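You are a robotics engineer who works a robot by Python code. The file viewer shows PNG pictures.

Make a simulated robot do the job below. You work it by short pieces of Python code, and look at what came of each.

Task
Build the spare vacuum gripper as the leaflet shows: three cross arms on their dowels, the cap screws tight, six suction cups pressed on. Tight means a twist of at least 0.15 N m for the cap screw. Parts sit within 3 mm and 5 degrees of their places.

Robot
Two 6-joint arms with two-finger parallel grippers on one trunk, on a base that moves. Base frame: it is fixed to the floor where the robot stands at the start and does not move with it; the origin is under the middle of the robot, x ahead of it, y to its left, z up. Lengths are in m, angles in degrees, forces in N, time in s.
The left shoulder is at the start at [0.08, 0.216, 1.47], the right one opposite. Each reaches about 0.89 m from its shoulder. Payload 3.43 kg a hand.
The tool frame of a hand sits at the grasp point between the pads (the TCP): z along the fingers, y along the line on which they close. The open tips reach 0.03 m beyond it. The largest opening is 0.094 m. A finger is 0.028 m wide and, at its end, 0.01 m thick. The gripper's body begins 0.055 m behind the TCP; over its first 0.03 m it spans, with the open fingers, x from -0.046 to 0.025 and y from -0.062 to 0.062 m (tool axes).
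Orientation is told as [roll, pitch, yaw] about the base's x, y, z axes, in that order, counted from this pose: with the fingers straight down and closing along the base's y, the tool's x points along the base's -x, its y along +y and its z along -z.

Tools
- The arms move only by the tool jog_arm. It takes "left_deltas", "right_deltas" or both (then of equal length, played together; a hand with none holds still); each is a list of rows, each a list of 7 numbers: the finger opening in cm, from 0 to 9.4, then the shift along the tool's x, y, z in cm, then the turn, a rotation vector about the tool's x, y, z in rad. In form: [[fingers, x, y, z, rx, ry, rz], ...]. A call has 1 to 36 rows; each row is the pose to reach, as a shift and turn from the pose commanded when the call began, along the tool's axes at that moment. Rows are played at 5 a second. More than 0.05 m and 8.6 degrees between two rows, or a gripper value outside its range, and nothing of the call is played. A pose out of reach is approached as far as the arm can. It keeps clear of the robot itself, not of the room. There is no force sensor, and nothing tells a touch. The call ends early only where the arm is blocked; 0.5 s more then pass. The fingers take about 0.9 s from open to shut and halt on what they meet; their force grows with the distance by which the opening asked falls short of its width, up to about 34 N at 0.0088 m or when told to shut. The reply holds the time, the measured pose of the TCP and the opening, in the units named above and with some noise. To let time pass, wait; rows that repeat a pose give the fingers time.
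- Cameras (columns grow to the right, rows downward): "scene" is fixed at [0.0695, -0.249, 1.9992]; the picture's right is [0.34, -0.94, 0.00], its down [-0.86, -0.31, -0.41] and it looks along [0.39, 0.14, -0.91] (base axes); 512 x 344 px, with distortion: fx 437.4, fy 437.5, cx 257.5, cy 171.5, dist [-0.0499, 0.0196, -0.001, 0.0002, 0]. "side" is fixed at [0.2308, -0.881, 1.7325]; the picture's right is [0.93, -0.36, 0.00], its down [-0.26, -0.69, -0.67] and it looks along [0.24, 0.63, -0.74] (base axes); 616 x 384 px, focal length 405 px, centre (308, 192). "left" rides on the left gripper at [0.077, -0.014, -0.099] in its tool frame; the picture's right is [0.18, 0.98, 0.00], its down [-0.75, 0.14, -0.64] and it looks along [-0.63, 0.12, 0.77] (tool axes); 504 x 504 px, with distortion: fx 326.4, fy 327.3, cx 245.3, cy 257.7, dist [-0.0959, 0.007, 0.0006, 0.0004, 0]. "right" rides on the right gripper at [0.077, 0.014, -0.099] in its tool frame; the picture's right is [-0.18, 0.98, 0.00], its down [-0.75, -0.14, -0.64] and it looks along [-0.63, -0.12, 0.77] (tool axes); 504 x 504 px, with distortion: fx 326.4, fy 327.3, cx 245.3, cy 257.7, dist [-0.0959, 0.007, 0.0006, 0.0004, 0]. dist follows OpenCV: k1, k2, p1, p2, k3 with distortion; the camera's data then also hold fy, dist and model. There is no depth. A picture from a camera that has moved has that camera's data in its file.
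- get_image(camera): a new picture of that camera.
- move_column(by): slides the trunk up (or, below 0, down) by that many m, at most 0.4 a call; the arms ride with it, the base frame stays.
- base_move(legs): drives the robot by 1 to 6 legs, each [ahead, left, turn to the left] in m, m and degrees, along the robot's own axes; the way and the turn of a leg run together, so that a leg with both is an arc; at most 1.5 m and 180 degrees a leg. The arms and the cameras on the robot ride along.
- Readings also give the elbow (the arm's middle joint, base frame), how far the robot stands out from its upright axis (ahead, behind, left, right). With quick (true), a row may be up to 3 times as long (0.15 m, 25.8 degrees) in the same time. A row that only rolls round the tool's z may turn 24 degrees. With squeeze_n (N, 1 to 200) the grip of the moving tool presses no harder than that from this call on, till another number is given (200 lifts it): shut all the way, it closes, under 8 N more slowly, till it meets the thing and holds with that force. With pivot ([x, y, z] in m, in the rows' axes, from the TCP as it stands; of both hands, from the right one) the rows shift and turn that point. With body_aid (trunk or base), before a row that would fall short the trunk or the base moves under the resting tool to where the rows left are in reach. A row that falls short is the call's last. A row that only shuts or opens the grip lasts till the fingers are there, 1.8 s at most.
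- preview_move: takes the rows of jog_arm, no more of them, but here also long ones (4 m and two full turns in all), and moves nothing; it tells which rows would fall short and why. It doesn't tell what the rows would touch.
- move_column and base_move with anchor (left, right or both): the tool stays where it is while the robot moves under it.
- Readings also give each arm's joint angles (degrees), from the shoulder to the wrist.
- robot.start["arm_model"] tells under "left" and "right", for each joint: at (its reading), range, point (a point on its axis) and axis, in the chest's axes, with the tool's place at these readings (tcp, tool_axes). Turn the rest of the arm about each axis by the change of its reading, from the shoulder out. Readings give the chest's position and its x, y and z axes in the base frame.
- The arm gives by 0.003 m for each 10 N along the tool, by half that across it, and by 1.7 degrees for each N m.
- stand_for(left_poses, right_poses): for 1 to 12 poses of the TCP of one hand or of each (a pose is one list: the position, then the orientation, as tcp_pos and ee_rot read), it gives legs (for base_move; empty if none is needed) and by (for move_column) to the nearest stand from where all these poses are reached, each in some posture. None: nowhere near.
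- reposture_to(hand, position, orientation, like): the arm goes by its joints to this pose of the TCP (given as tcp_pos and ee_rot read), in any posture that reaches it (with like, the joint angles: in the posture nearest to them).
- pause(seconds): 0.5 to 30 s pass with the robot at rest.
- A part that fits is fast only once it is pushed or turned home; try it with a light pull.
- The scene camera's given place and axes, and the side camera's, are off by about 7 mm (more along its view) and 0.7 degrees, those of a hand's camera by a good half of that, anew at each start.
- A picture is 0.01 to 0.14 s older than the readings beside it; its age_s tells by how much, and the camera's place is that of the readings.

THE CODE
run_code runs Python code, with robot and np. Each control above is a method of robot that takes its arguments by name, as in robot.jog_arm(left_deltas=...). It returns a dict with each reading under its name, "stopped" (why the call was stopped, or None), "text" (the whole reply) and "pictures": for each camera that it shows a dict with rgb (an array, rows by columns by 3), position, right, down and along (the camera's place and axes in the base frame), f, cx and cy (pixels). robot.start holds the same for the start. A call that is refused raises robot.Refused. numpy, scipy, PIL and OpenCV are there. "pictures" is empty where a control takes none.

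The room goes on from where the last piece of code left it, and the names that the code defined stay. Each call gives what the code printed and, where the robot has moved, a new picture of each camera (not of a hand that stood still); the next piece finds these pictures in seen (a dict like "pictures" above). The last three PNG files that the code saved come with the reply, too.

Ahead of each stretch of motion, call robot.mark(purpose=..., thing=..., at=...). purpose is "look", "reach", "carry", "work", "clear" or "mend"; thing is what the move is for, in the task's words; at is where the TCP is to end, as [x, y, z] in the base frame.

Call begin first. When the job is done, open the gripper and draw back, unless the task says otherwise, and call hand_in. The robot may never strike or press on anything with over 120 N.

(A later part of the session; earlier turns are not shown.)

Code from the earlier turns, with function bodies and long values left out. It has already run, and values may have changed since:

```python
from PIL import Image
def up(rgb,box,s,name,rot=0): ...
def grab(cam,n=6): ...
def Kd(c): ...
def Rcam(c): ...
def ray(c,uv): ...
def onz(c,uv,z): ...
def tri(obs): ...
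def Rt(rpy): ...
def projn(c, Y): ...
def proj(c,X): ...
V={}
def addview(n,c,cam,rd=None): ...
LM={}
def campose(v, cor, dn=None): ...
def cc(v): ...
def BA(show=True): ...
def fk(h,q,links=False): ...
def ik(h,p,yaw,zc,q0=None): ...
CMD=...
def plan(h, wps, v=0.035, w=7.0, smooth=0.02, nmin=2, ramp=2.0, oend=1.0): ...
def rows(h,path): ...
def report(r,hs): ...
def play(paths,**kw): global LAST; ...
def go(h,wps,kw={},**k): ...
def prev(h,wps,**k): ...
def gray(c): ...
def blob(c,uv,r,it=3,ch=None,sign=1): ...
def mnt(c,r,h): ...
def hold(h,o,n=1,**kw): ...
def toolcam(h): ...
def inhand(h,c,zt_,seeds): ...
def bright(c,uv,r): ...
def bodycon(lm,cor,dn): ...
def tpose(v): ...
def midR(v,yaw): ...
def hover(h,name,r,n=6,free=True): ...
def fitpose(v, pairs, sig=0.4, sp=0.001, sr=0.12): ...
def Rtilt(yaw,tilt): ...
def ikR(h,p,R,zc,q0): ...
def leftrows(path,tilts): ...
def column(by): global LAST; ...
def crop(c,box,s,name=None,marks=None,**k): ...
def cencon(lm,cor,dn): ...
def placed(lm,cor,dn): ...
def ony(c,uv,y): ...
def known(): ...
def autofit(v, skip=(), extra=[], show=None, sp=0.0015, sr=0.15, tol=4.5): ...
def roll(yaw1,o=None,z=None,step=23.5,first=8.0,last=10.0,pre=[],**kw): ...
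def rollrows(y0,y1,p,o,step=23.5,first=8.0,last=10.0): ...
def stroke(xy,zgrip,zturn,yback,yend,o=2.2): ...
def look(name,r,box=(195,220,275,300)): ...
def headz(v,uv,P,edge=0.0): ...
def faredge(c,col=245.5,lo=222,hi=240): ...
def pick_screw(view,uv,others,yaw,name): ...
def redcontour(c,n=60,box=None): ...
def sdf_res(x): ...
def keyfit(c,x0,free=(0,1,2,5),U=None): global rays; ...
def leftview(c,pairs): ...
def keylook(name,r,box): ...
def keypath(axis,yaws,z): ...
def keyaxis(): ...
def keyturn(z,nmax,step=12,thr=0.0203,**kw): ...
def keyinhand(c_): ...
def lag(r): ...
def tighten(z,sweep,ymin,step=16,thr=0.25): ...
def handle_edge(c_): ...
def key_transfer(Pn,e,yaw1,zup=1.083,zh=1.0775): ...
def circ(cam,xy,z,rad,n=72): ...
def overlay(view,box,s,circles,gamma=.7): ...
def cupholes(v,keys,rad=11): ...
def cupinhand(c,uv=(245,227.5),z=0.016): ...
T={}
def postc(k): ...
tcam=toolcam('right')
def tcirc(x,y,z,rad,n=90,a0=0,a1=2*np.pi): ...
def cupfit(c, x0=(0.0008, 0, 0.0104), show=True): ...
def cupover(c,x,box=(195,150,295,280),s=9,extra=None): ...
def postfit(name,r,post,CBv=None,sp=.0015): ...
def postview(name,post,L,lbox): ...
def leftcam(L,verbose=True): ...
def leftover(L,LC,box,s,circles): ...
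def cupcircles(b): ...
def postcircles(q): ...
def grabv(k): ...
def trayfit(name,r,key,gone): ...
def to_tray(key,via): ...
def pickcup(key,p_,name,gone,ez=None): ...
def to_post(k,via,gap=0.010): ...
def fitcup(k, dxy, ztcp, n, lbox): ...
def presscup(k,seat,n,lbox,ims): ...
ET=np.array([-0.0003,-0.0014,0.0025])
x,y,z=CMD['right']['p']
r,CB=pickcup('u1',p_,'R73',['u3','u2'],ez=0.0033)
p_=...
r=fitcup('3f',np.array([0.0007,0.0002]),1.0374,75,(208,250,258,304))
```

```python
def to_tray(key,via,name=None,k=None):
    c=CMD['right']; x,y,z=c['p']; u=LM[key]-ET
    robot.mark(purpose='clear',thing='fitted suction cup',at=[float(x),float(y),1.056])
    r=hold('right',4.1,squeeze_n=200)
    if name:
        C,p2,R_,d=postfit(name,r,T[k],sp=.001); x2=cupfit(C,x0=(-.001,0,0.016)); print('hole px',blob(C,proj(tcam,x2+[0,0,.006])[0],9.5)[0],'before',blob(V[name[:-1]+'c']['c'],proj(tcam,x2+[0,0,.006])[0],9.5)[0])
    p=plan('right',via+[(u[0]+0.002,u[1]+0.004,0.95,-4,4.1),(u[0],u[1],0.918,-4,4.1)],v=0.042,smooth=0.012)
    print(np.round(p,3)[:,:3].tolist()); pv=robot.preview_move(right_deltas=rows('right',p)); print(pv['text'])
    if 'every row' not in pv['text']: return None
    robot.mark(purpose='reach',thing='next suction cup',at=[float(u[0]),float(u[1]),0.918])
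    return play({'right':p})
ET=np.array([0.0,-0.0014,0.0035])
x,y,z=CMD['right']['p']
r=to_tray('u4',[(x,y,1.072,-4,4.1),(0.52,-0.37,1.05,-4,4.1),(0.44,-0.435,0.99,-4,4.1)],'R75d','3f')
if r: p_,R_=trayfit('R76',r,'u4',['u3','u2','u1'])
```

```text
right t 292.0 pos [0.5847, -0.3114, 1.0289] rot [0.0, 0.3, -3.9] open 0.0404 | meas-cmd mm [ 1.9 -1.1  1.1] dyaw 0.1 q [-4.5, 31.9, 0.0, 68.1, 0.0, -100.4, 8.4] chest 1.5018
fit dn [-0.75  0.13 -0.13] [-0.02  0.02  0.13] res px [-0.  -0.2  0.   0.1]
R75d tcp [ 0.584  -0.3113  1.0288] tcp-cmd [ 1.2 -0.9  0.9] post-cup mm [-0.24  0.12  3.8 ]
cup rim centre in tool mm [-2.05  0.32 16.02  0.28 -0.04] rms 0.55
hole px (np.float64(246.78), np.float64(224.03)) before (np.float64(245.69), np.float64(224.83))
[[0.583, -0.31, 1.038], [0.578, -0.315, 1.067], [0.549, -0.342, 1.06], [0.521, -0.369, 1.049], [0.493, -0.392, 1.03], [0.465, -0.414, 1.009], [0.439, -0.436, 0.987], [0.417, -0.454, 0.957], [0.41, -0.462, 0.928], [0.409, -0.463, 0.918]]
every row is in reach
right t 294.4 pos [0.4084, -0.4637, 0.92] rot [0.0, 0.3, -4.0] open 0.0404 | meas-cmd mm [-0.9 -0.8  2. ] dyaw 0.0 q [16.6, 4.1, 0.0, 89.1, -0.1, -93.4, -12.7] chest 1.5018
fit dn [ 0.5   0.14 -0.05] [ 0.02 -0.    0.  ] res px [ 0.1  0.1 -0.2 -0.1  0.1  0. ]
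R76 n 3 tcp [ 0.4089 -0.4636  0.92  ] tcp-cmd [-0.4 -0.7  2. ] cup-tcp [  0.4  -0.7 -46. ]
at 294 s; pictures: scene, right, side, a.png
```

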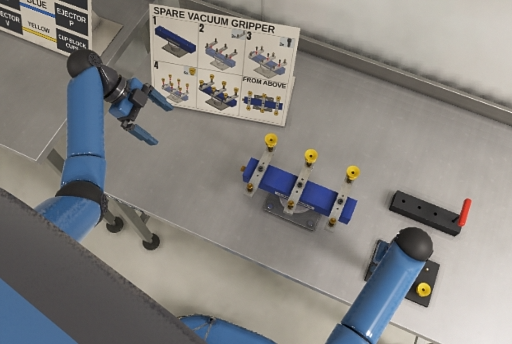

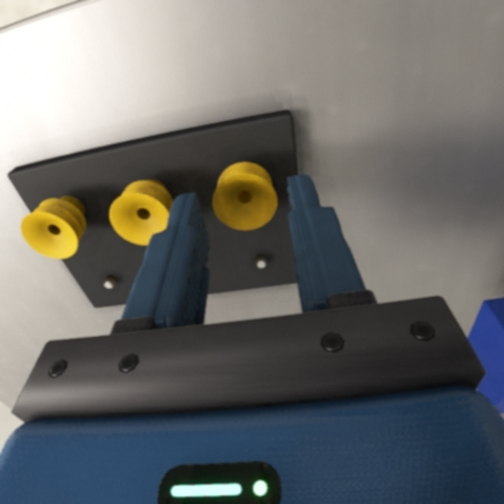

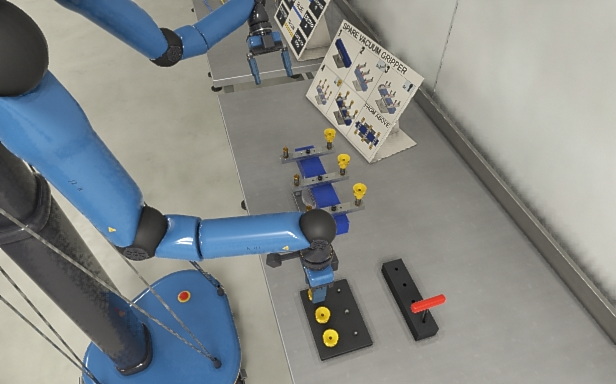

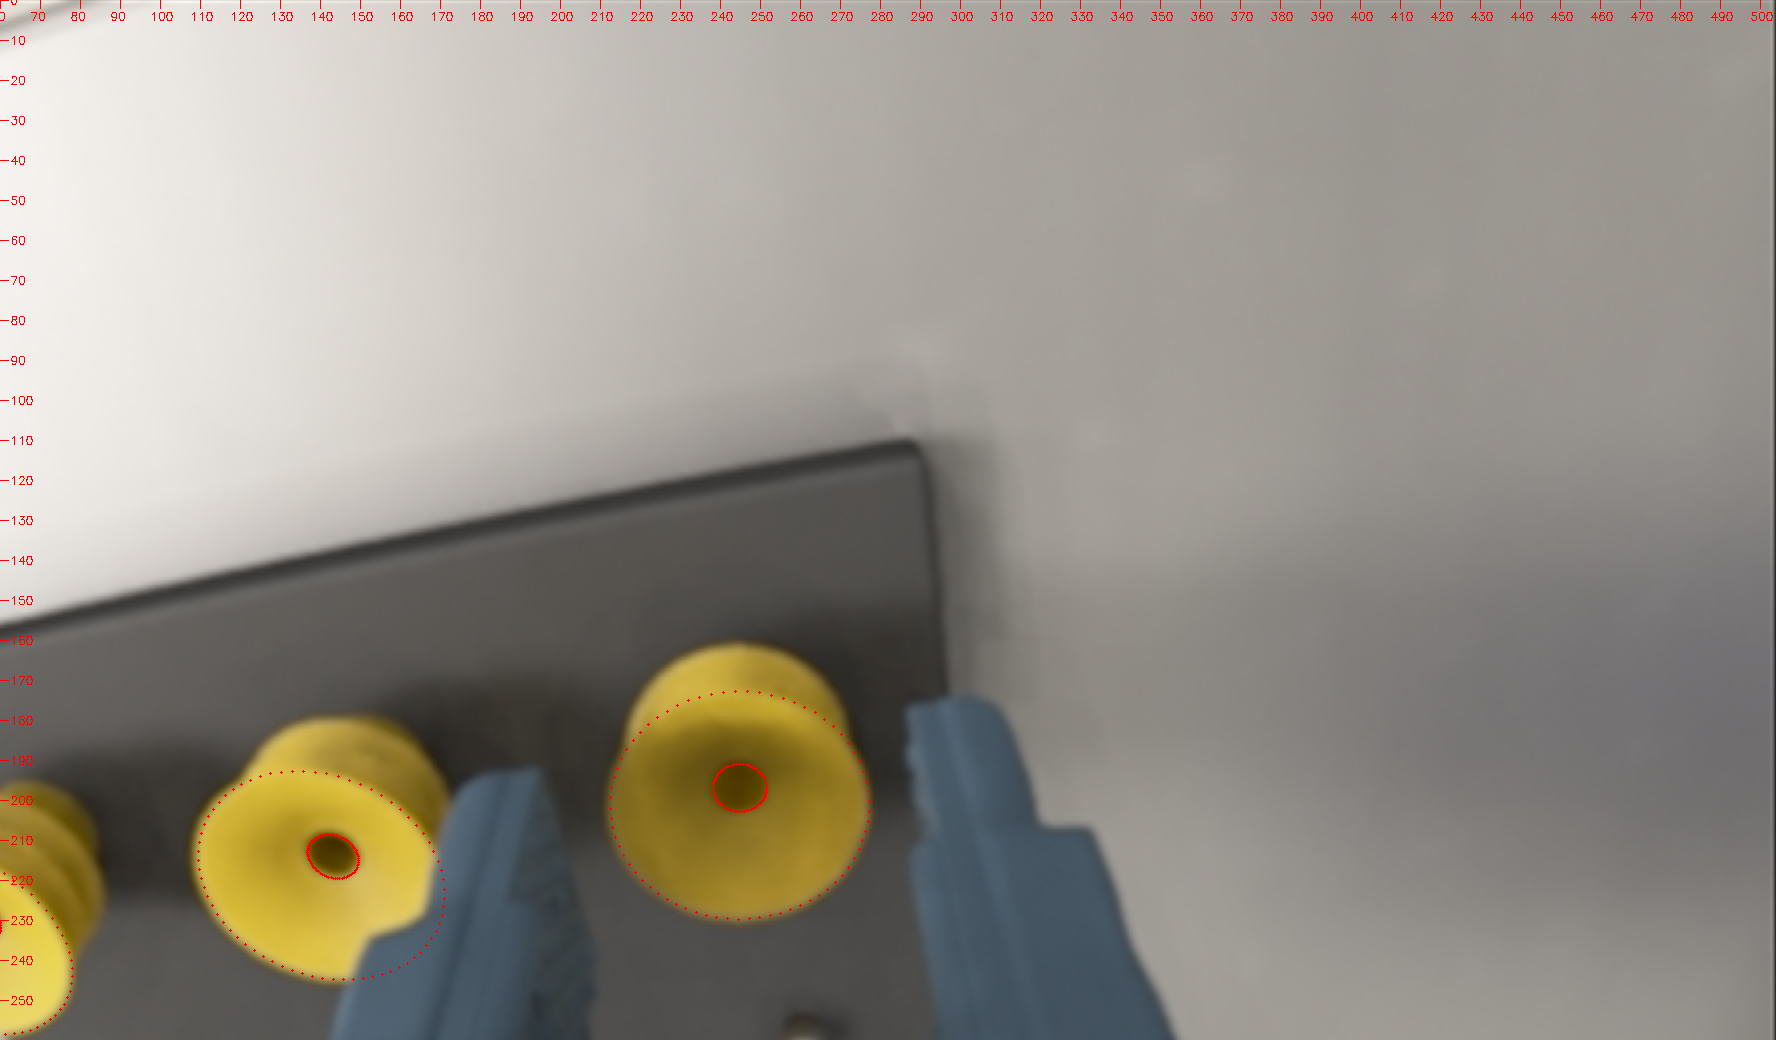

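```python
def pickcup(key,p_,name,ez=None):
    e=p_-CMD['right']['p']; t=LM[key][:2]-e[:2]; zg=0.890-(e[2] if ez is None else ez)
    robot.mark(purpose='reach',thing='suction cup',at=[float(t[0]),float(t[1]),float(zg)])
    r=play({'right':[np.r_[t,z,-4,4.1] for z in (0.913,0.903,0.893,zg)]+[np.r_[t,zg,-4,0]]},squeeze_n=200)
    c=hover('right',name,r,6,free=False); x=cupfit(c,x0=(0,0,0.0102))
    zr=(x[2]*2+(r['right_tcp_pos'][2]-0.880))/3
    o=tcam['position']; x2=o+(x-o)*(zr-o[2])/(x[2]-o[2]); print('rim in tool',np.round(x2*1000,2))
    Image.fromarray(cupover(c,x2)).save('b.png')
    return r,np.r_[x2[0]+0.0002,x2[1],zr+0.0302]
r,CB=pickcup('u4',p_,'R77'); print(CB)
EP=np.array([0.0005,-0.0006,0.0016])
if 0.028<r['right_opening']<0.032:
    r=to_post('3n',[(0.455,-0.385,1.025,-4,0),(0.465,-0.335,1.042,-4,0),(0.457,-0.305,1.039,-4,0)],gap=0.005)
    if r:
        post=T['3n'].copy(); R78,p_,R_,d=postfit('R78',r,post,sp=.001); L78=grab('left',8)
        postview('R78',post,L78,(140,235,190,300))
```

```text
right t 296.0 pos [0.4102, -0.4638, 0.8905] rot [-0.1, 0.3, -4.0] open 0.03 | meas-cmd mm [ 0.5 -0.2  2.5] dyaw 0.0 q [16.7, 4.8, 0.0, 82.9, -0.1, -87.9, -12.9] chest 1.5018
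cup rim centre in tool mm [ 0.39  0.19  9.7   0.21 -0.06] rms 0.39
rim in tool [0.2  0.15 9.96]
[0.0004 0.0002 0.0402]
[[0.41, -0.463, 0.897], [0.411, -0.462, 0.925], [0.418, -0.449, 0.958], [0.432, -0.425, 0.983], [0.446, -0.401, 1.008], [0.457, -0.372, 1.029], [0.462, -0.337, 1.039], [0.459, -0.31, 1.038], [0.457, -0.301, 1.036]]
every row is in reach
right t 298.3 pos [0.4556, -0.3018, 1.0377] rot [-0.2, 0.2, -4.0] open 0.0302 | meas-cmd mm [-1.1 -0.6  2.1] dyaw 0.0 q [-7.3, 11.6, 0.0, 100.9, 0.0, -112.8, 11.2] chest 1.5018
fit dn [0.42 0.47 1.17] [ 0.06 -0.06 -0.02] res px [-0.1  0.4  0.1 -0.2]
R78 tcp [ 0.456  -0.3013  1.0389] tcp-cmd [-0.7 -0.2  3.3] post-cup mm [ 1.27 -0.35 -6.71]
at 298 s; pictures: scene, right, side, b.png, a.png
```

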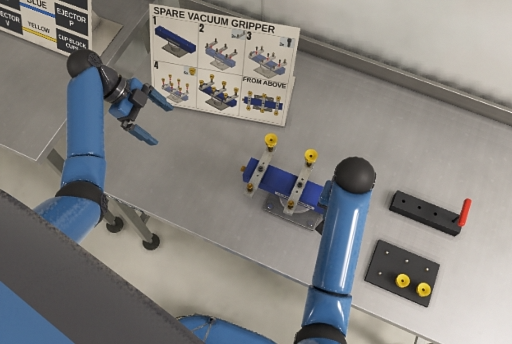

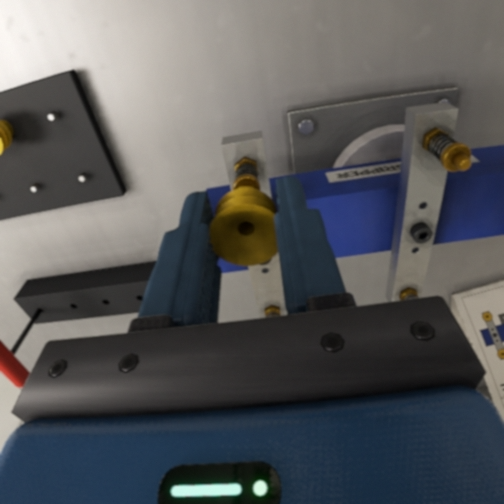

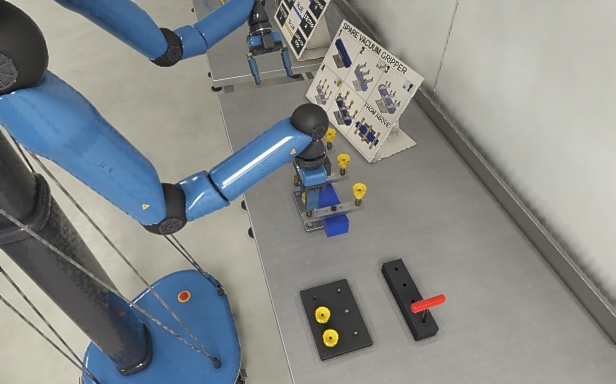

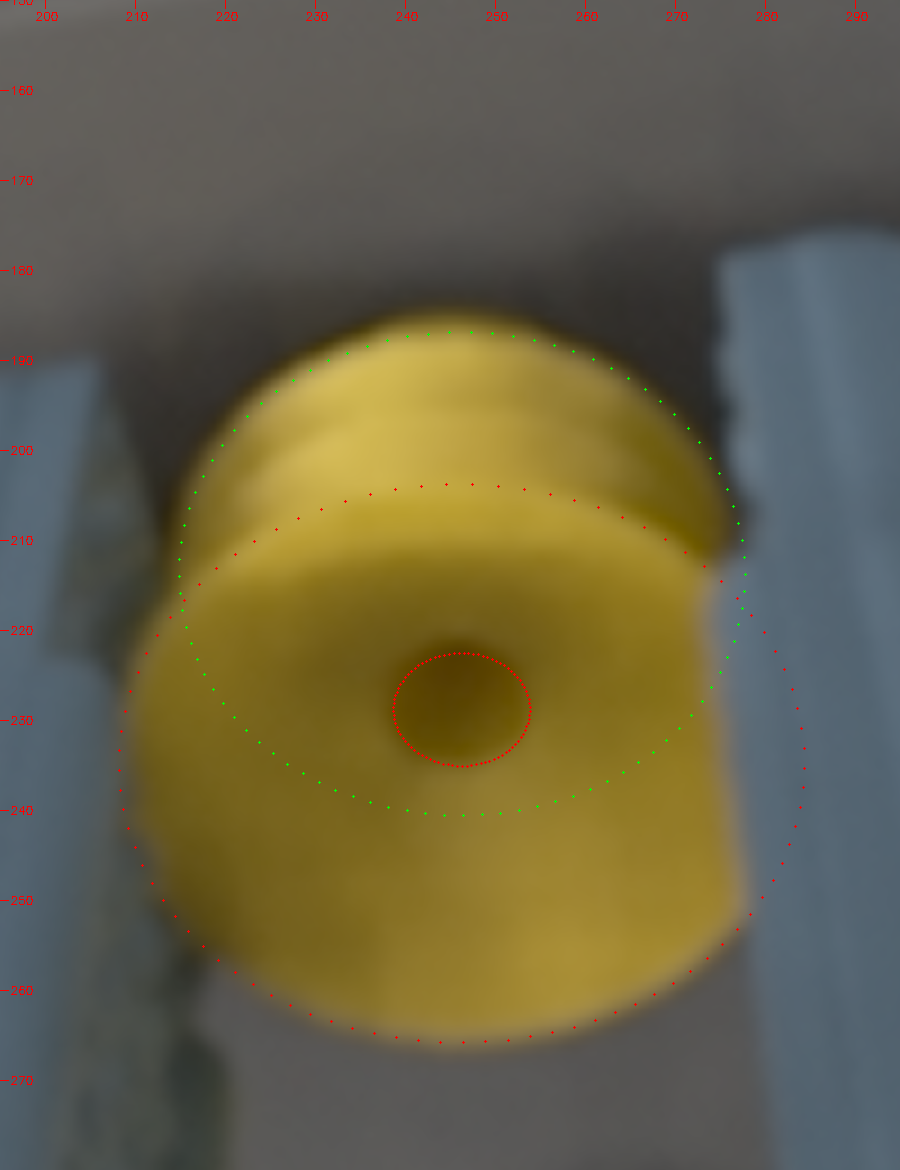

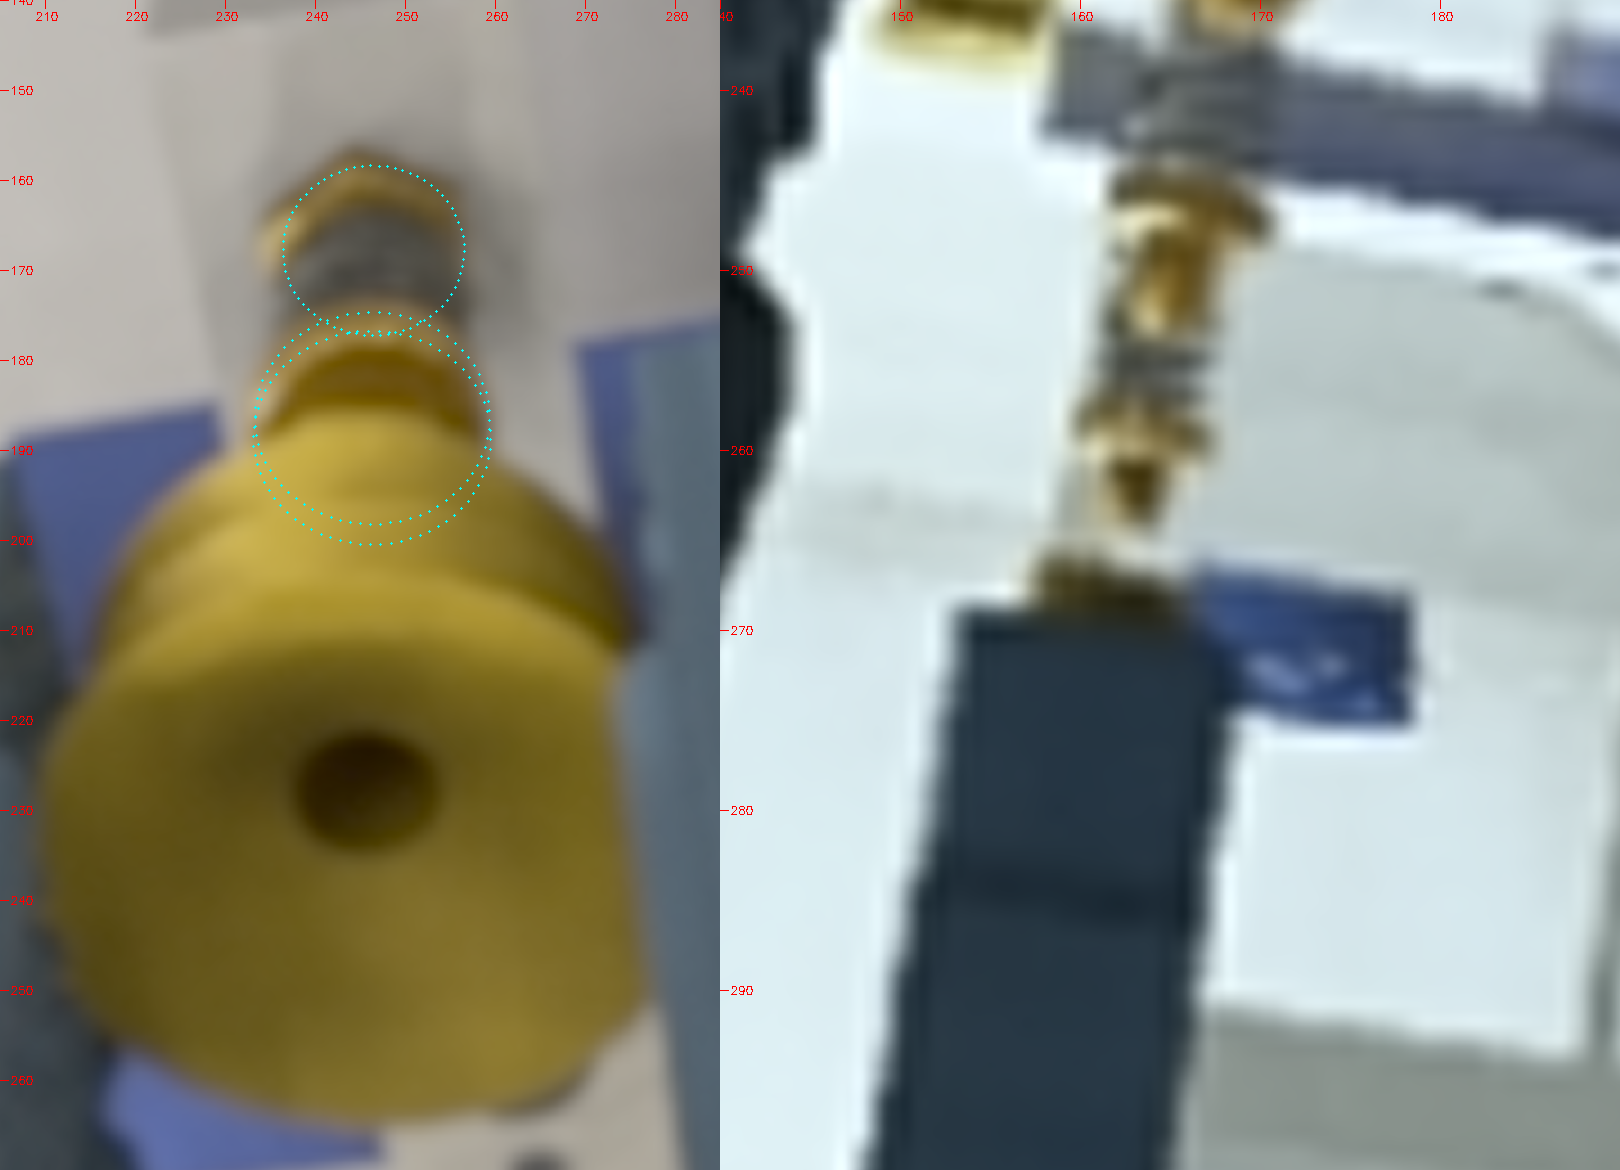

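```python
r=fitcup('3n',np.array([0.0011,-0.0005]),1.0383,79,(140,238,190,292))
```

```text
right t 299.2 pos [0.4571, -0.3017, 1.0332] rot [-0.1, -0.3, -4.1] open 0.0302 | meas-cmd mm [-0.7 -0.   9.3] dyaw -0.1 q [-7.1, 11.6, 0.0, 99.7, -0.1, -111.2, 11.0] chest 1.5036
fit dn [ 0.47 -0.26  0.6 ] [ 0.02 -0.05 -0.03] res px [ 0.   0.3 -0.  -0.2]
R79a tcp [ 0.4576 -0.302   1.0338] tcp-cmd [-0.2 -0.3  9.9] post-cup mm [-0.62  0.27 -1.63]
lag 0.009635501663705304 ez 0.002 ok False
at 299 s; pictures: scene, right, side, a.png
```

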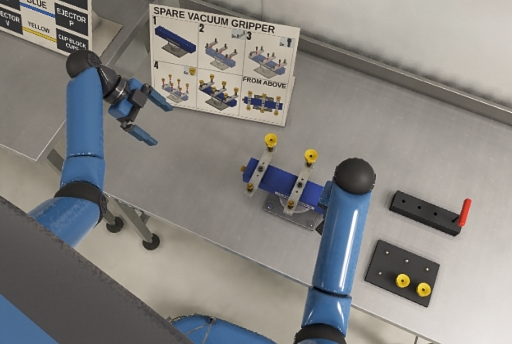

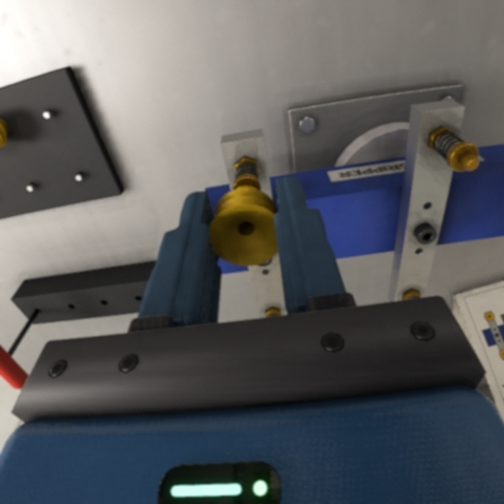

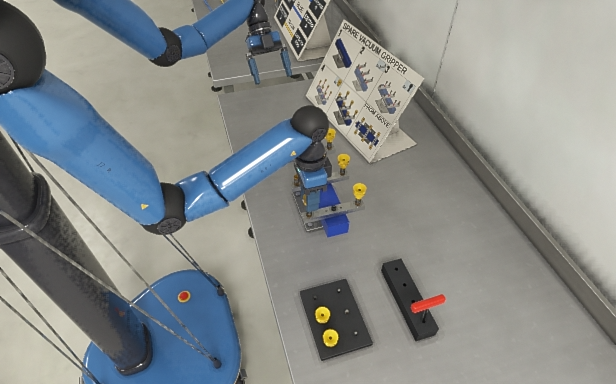

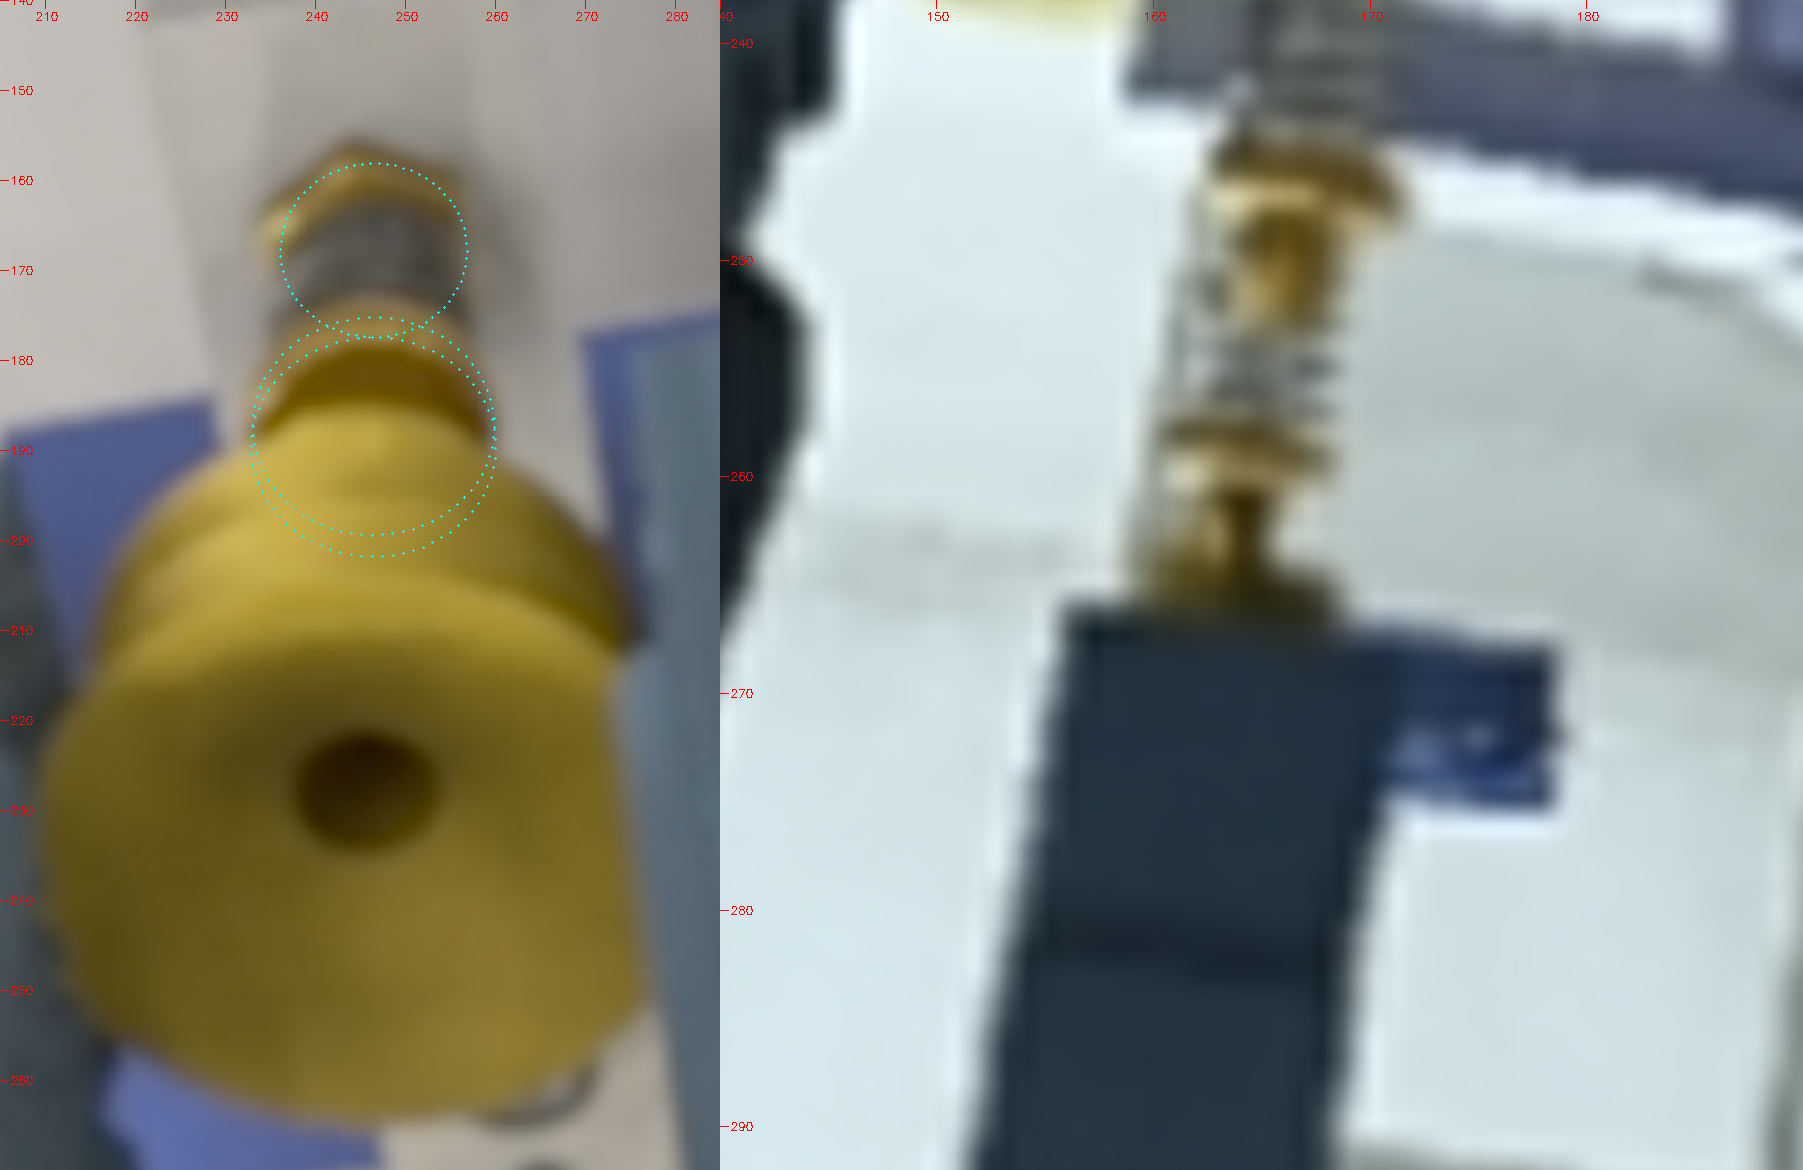

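```python
c=CMD['right']; t=c['p'][:2].copy(); seat=0.9837+CB[2]-0.0015-0.002+0.001
robot.mark(purpose='mend',thing='fourth suction cup caught on the barb tip',at=[float(t[0]-0.001),float(t[1]),1.026])
r=play({'right':[np.r_[t+[dx,dy],z,-4,0] for dx,dy,z in ((-0.0004,0,1.029),(-0.0010,0.0001,1.0305),(-0.0011,0.0002,1.029),(-0.0011,0.0002,1.026))]})
A,p_,R_,d=postfit('R80a',r,T['3n'],sp=.001); LA=grab('left',4)
lagz=(p_[2]+r['right_tcp_pos'][2])/2-CMD['right']['p'][2]; print(lagz)
if lagz<0.0042 and p_[2]<1.0308: r=presscup('3n',seat,80,(140,238,190,292),[(A,LA)])
else: postview('R80a',T['3n'],LA,(140,238,190,292))
```

```text
right t 300.2 pos [0.4571, -0.3018, 1.0332] rot [0.0, 0.0, -4.0] open 0.0302 | meas-cmd mm [ 0.4 -0.3  7.2] dyaw 0.0 q [-7.1, 11.6, 0.0, 99.8, 0.0, -111.4, 11.0] chest 1.5031
fit dn [ 0.7  -0.37  0.67] [ 0.01 -0.05 -0.04] res px [-0.   0.2 -0.  -0.1]
R80a tcp [ 0.4578 -0.3022  1.0339] tcp-cmd [ 1.1 -0.7  7.9] post-cup mm [-0.66  0.4  -1.7 ]
0.007532677932083454
at 300 s; pictures: scene, side, a.png
```

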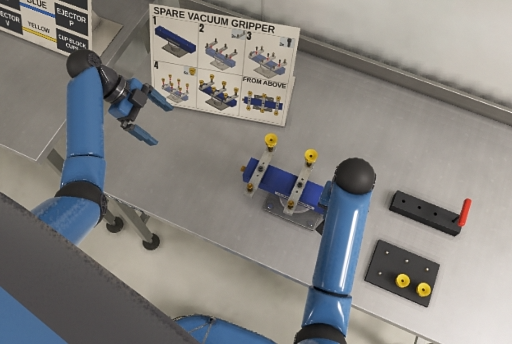

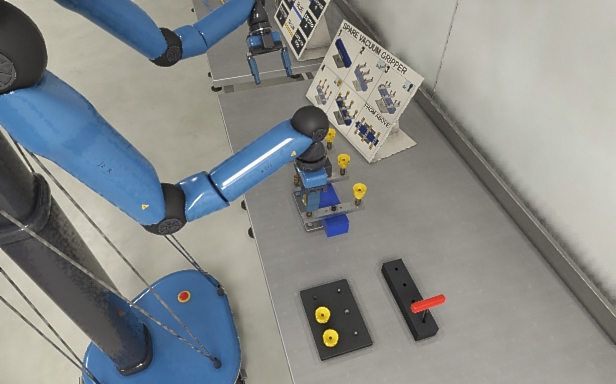

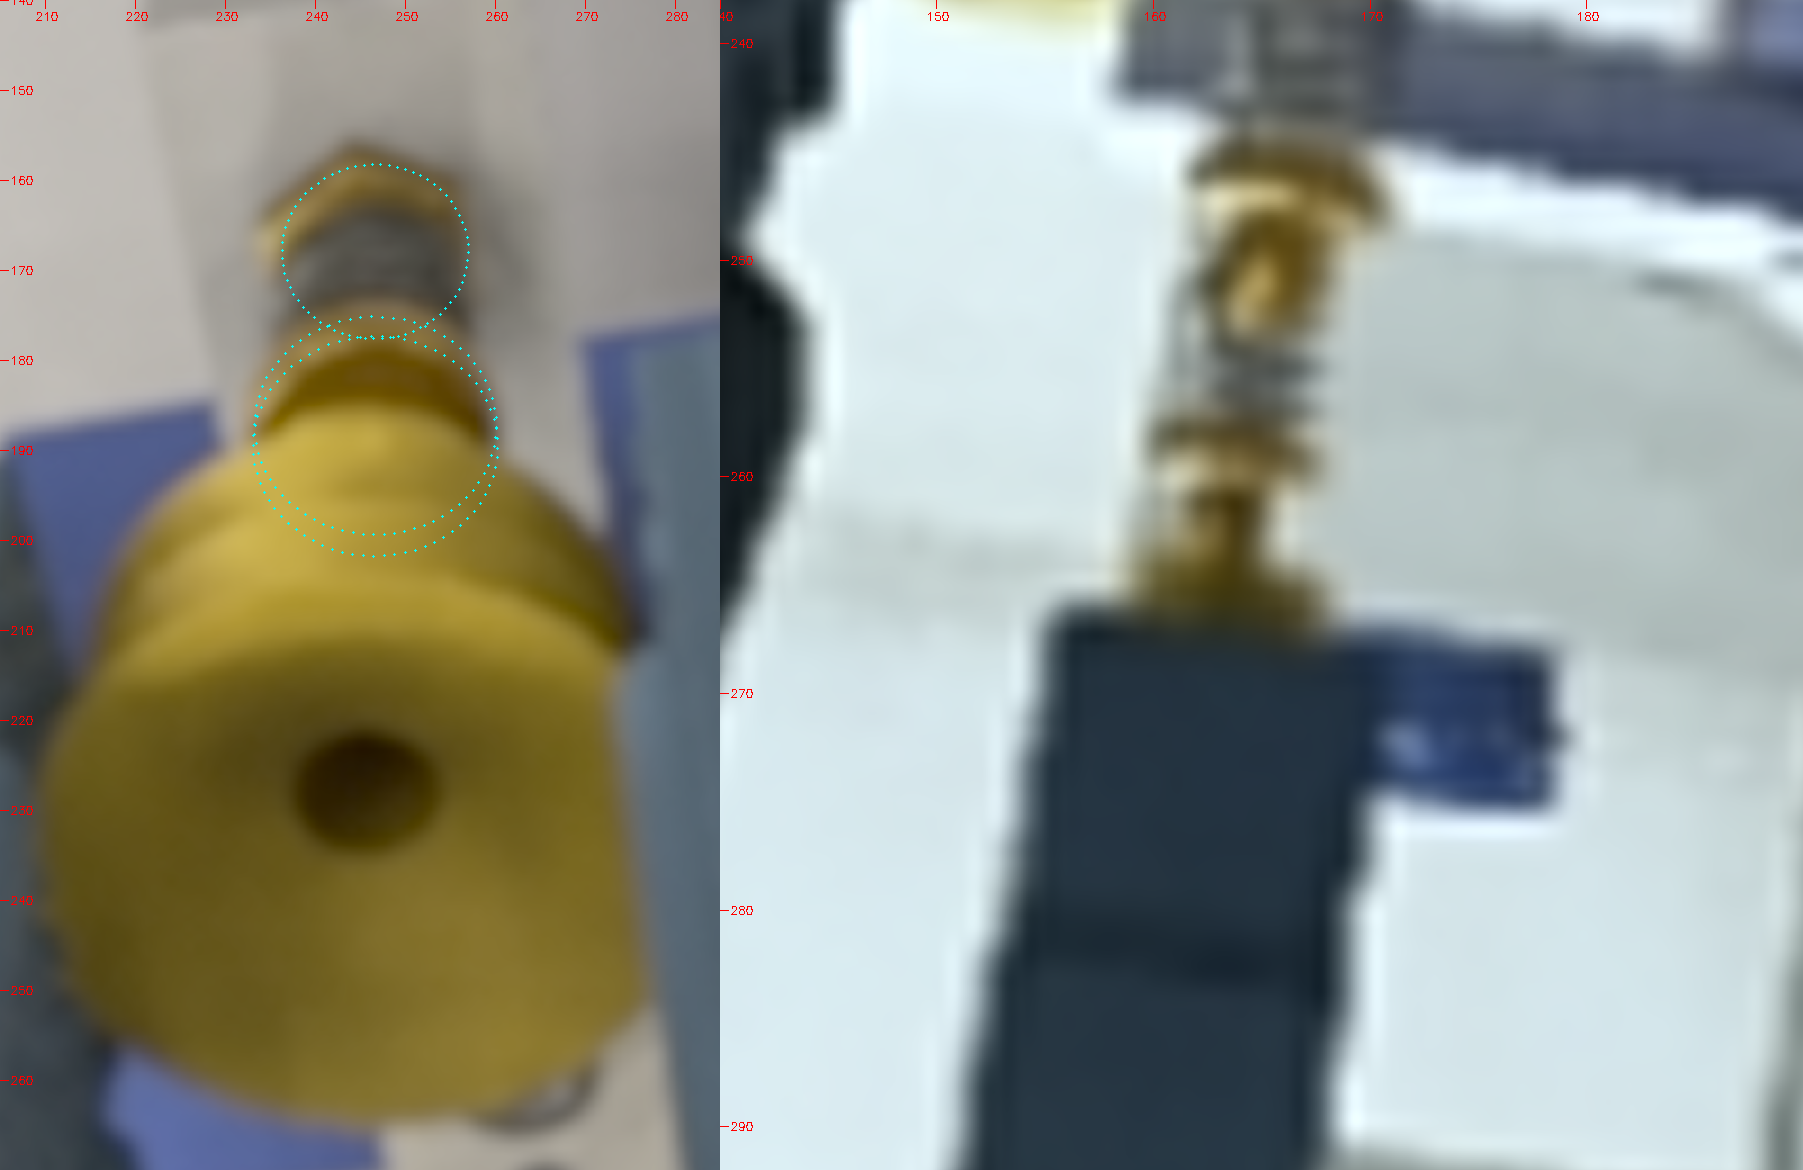

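```python
t=CMD['right']['p'][:2].copy()
r=play({'right':[np.r_[t,z,-4,0] for z in (1.031,1.0345)]})
R81,p_,R_,d=postfit('R81',r,T['3n'],sp=.001); L81=grab('left',8)
postview('R81',T['3n'],L81,(140,238,190,292))
```

```text
right t 301.2 pos [0.4572, -0.3032, 1.0374] rot [-0.1, 0.3, -3.9] open 0.0302 | meas-cmd mm [ 0.5 -1.7  2.9] dyaw 0.1 q [-7.2, 11.6, 0.0, 100.7, 0.0, -112.6, 11.1] chest 1.5033
fit dn [-0.57  1.08  0.41] [ 0.05 -0.    0.02] res px [-0.1  0.2  0.2 -0.3]
R81 tcp [ 0.4566 -0.3021  1.0378] tcp-cmd [-0.  -0.7  3.3] post-cup mm [ 0.76  0.38 -5.65]
at 301 s; pictures: scene, right, side, a.png
```

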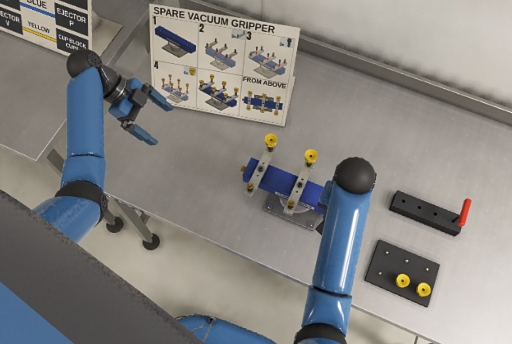

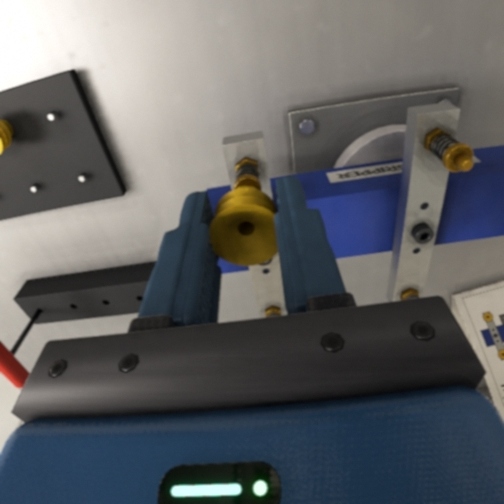

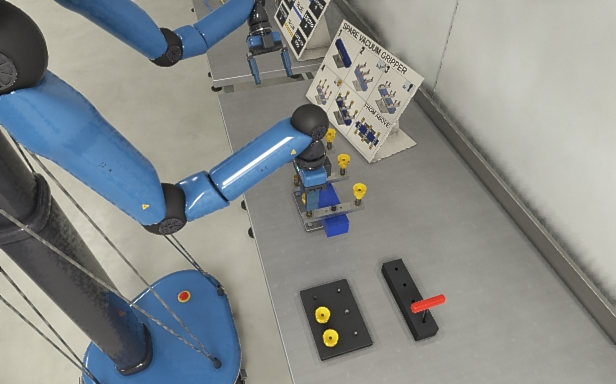

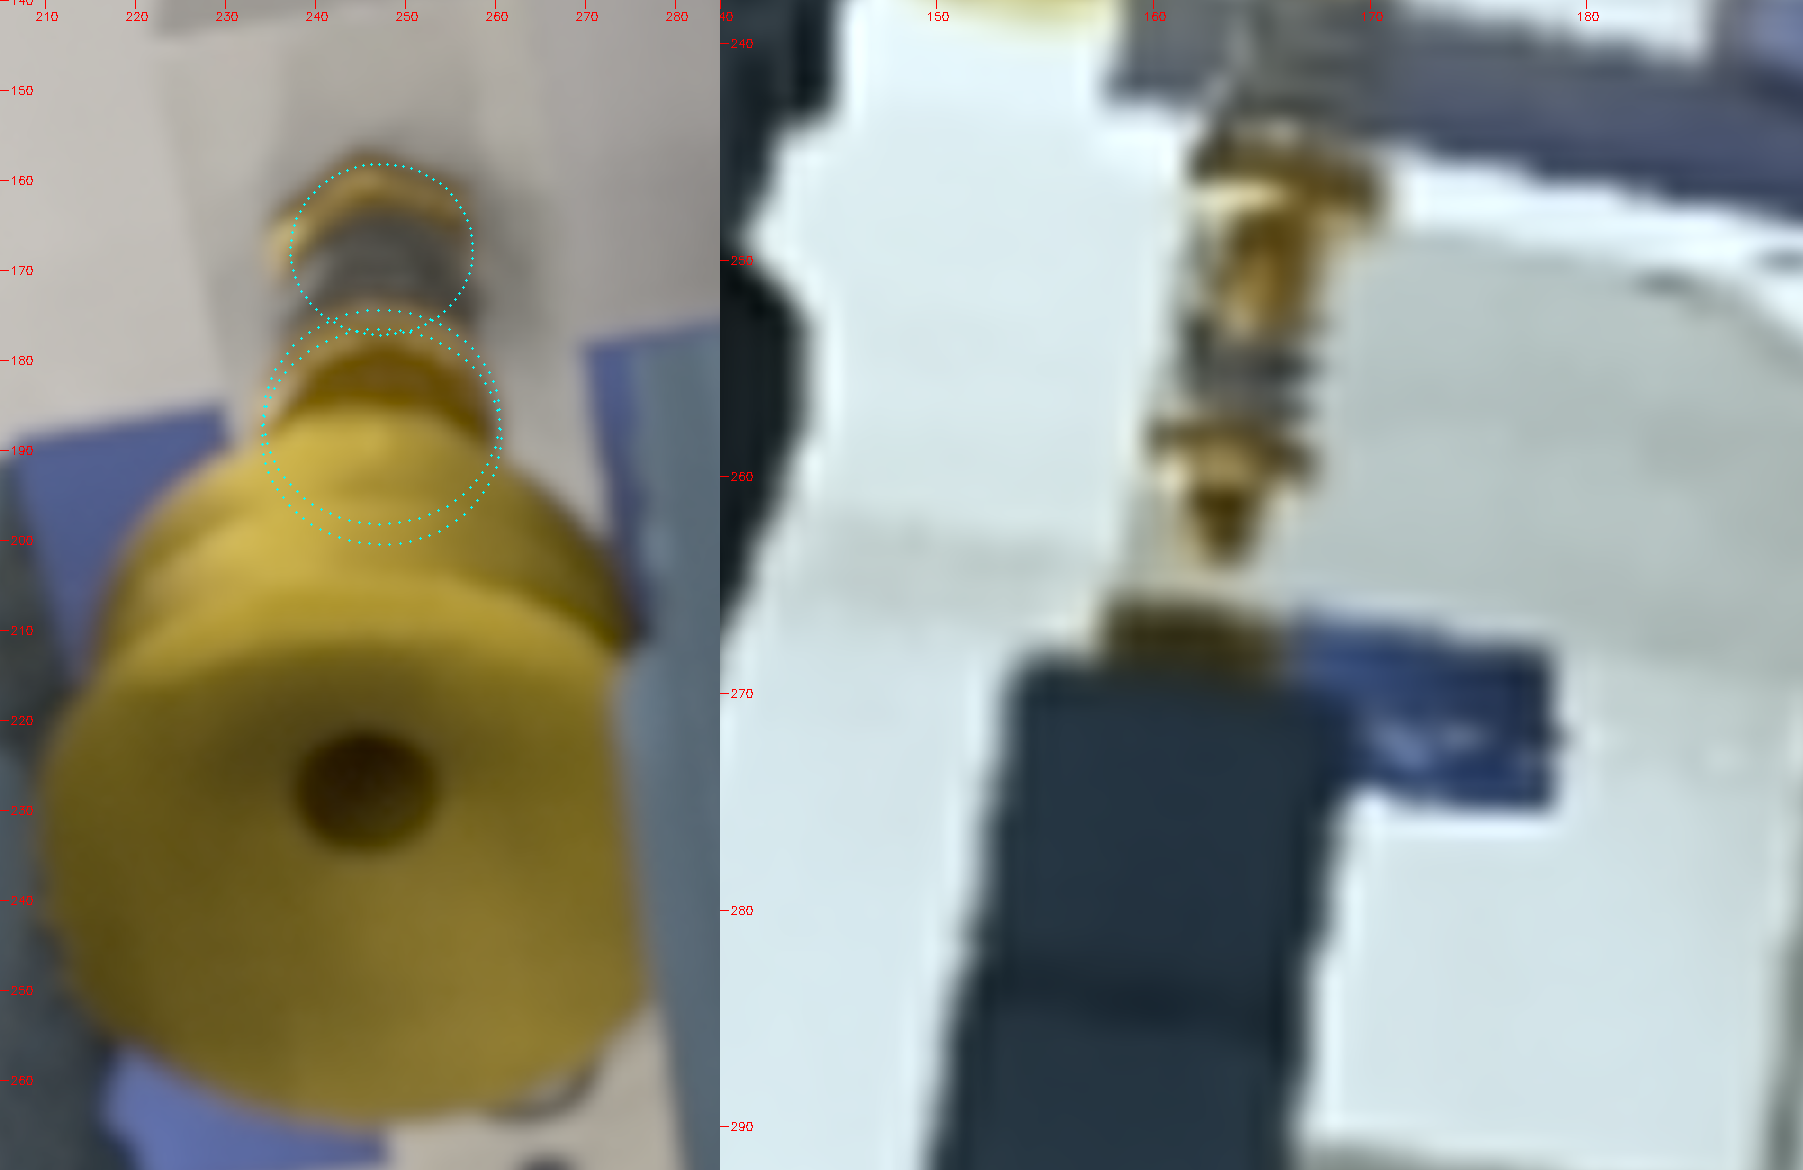

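```python
t=CMD['right']['p'][:2]+[0.0002,0.0003]; seat=0.9837+CB[2]-0.0015-0.0025+0.001
robot.mark(purpose='carry',thing='fourth suction cup onto its post',at=[float(t[0]),float(t[1]),1.027])
r=play({'right':[np.r_[t,z,-4,0] for z in (1.0325,1.030,1.027)]})
A,p_,R_,d=postfit('R82a',r,T['3n'],sp=.001); LA=grab('left',4)
lagz=(p_[2]+r['right_tcp_pos'][2])/2-CMD['right']['p'][2]; print(lagz)
if lagz<0.0048 and p_[2]<1.0320: r=presscup('3n',seat,82,(140,238,190,292),[(A,LA)])
else: postview('R82a',T['3n'],LA,(140,238,190,292))
```

```text
right t 302.3 pos [0.4578, -0.3015, 1.0285] rot [0.0, 0.5, -3.9] open 0.0302 | meas-cmd mm [ 0.9 -0.3  1.5] dyaw 0.1 q [-7.2, 11.4, 0.0, 99.5, 0.0, -111.2, 11.1] chest 1.5033
fit dn [ 0.3  -0.04  0.62] [ 0.02 -0.04 -0.03] res px [-0.1  0.3  0.1 -0.2]
R82a tcp [ 0.4581 -0.3015  1.0291] tcp-cmd [ 1.2 -0.4  2.1] post-cup mm [-0.59 -0.27  3.04]
0.0018092579477675397
right t 303.8 pos [0.4567, -0.301, 1.0244] rot [0.0, 0.1, -3.9] open 0.0302 | meas-cmd mm [-0.2  0.2  5.5] dyaw 0.1 q [-7.2, 11.2, 0.0, 99.0, 0.0, -110.3, 11.1] chest 1.5026
right t 304.9 pos [0.4576, -0.3024, 1.0218] rot [-0.3, 0.1, -4.0] open 0.0315 | meas-cmd mm [ 0.7 -1.2  2.9] dyaw 0.0 q [-7.4, 11.1, 0.0, 98.6, -0.2, -109.9, 11.2] chest 1.5046
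fit dn [-0.21  1.01  0.76] [ 0.05 -0.02  0.01] res px [-0.1  0.3  0.2 -0.2]
R82b tcp [ 0.4574 -0.3014  1.0226] tcp-cmd [ 0.5 -0.2  3.7] post-cup mm [-0.14 -0.21  9.6 ]
cup rim centre in tool mm [ 0.43  0.12  7.57  0.22 -0.09] rms 0.71
right t 306.1 pos [0.4574, -0.301, 1.0283] rot [-0.2, 0.2, -4.0] open 0.0317 | meas-cmd mm [0.5 0.2 0.9] dyaw 0.0 q [-7.3, 11.3, 0.0, 99.7, -0.2, -111.2, 11.2] chest 1.504
fit dn [ 0.32 -0.13  0.57] [ 0.02 -0.04 -0.02] res px [-0.   0.3  0.  -0.2]
R82c tcp [ 0.4577 -0.3011  1.0289] tcp-cmd [0.8 0.  1.5] post-cup mm [-0.41 -0.51  3.29]
cup rim centre in tool mm [ 0.19  0.24 14.45  0.26 -0.15] rms 0.62
hand rose 6.3 cup slid in fingers 6.9 rim z 1.015 1.0144
at 306 s; pictures: scene, right, side, a.png
```

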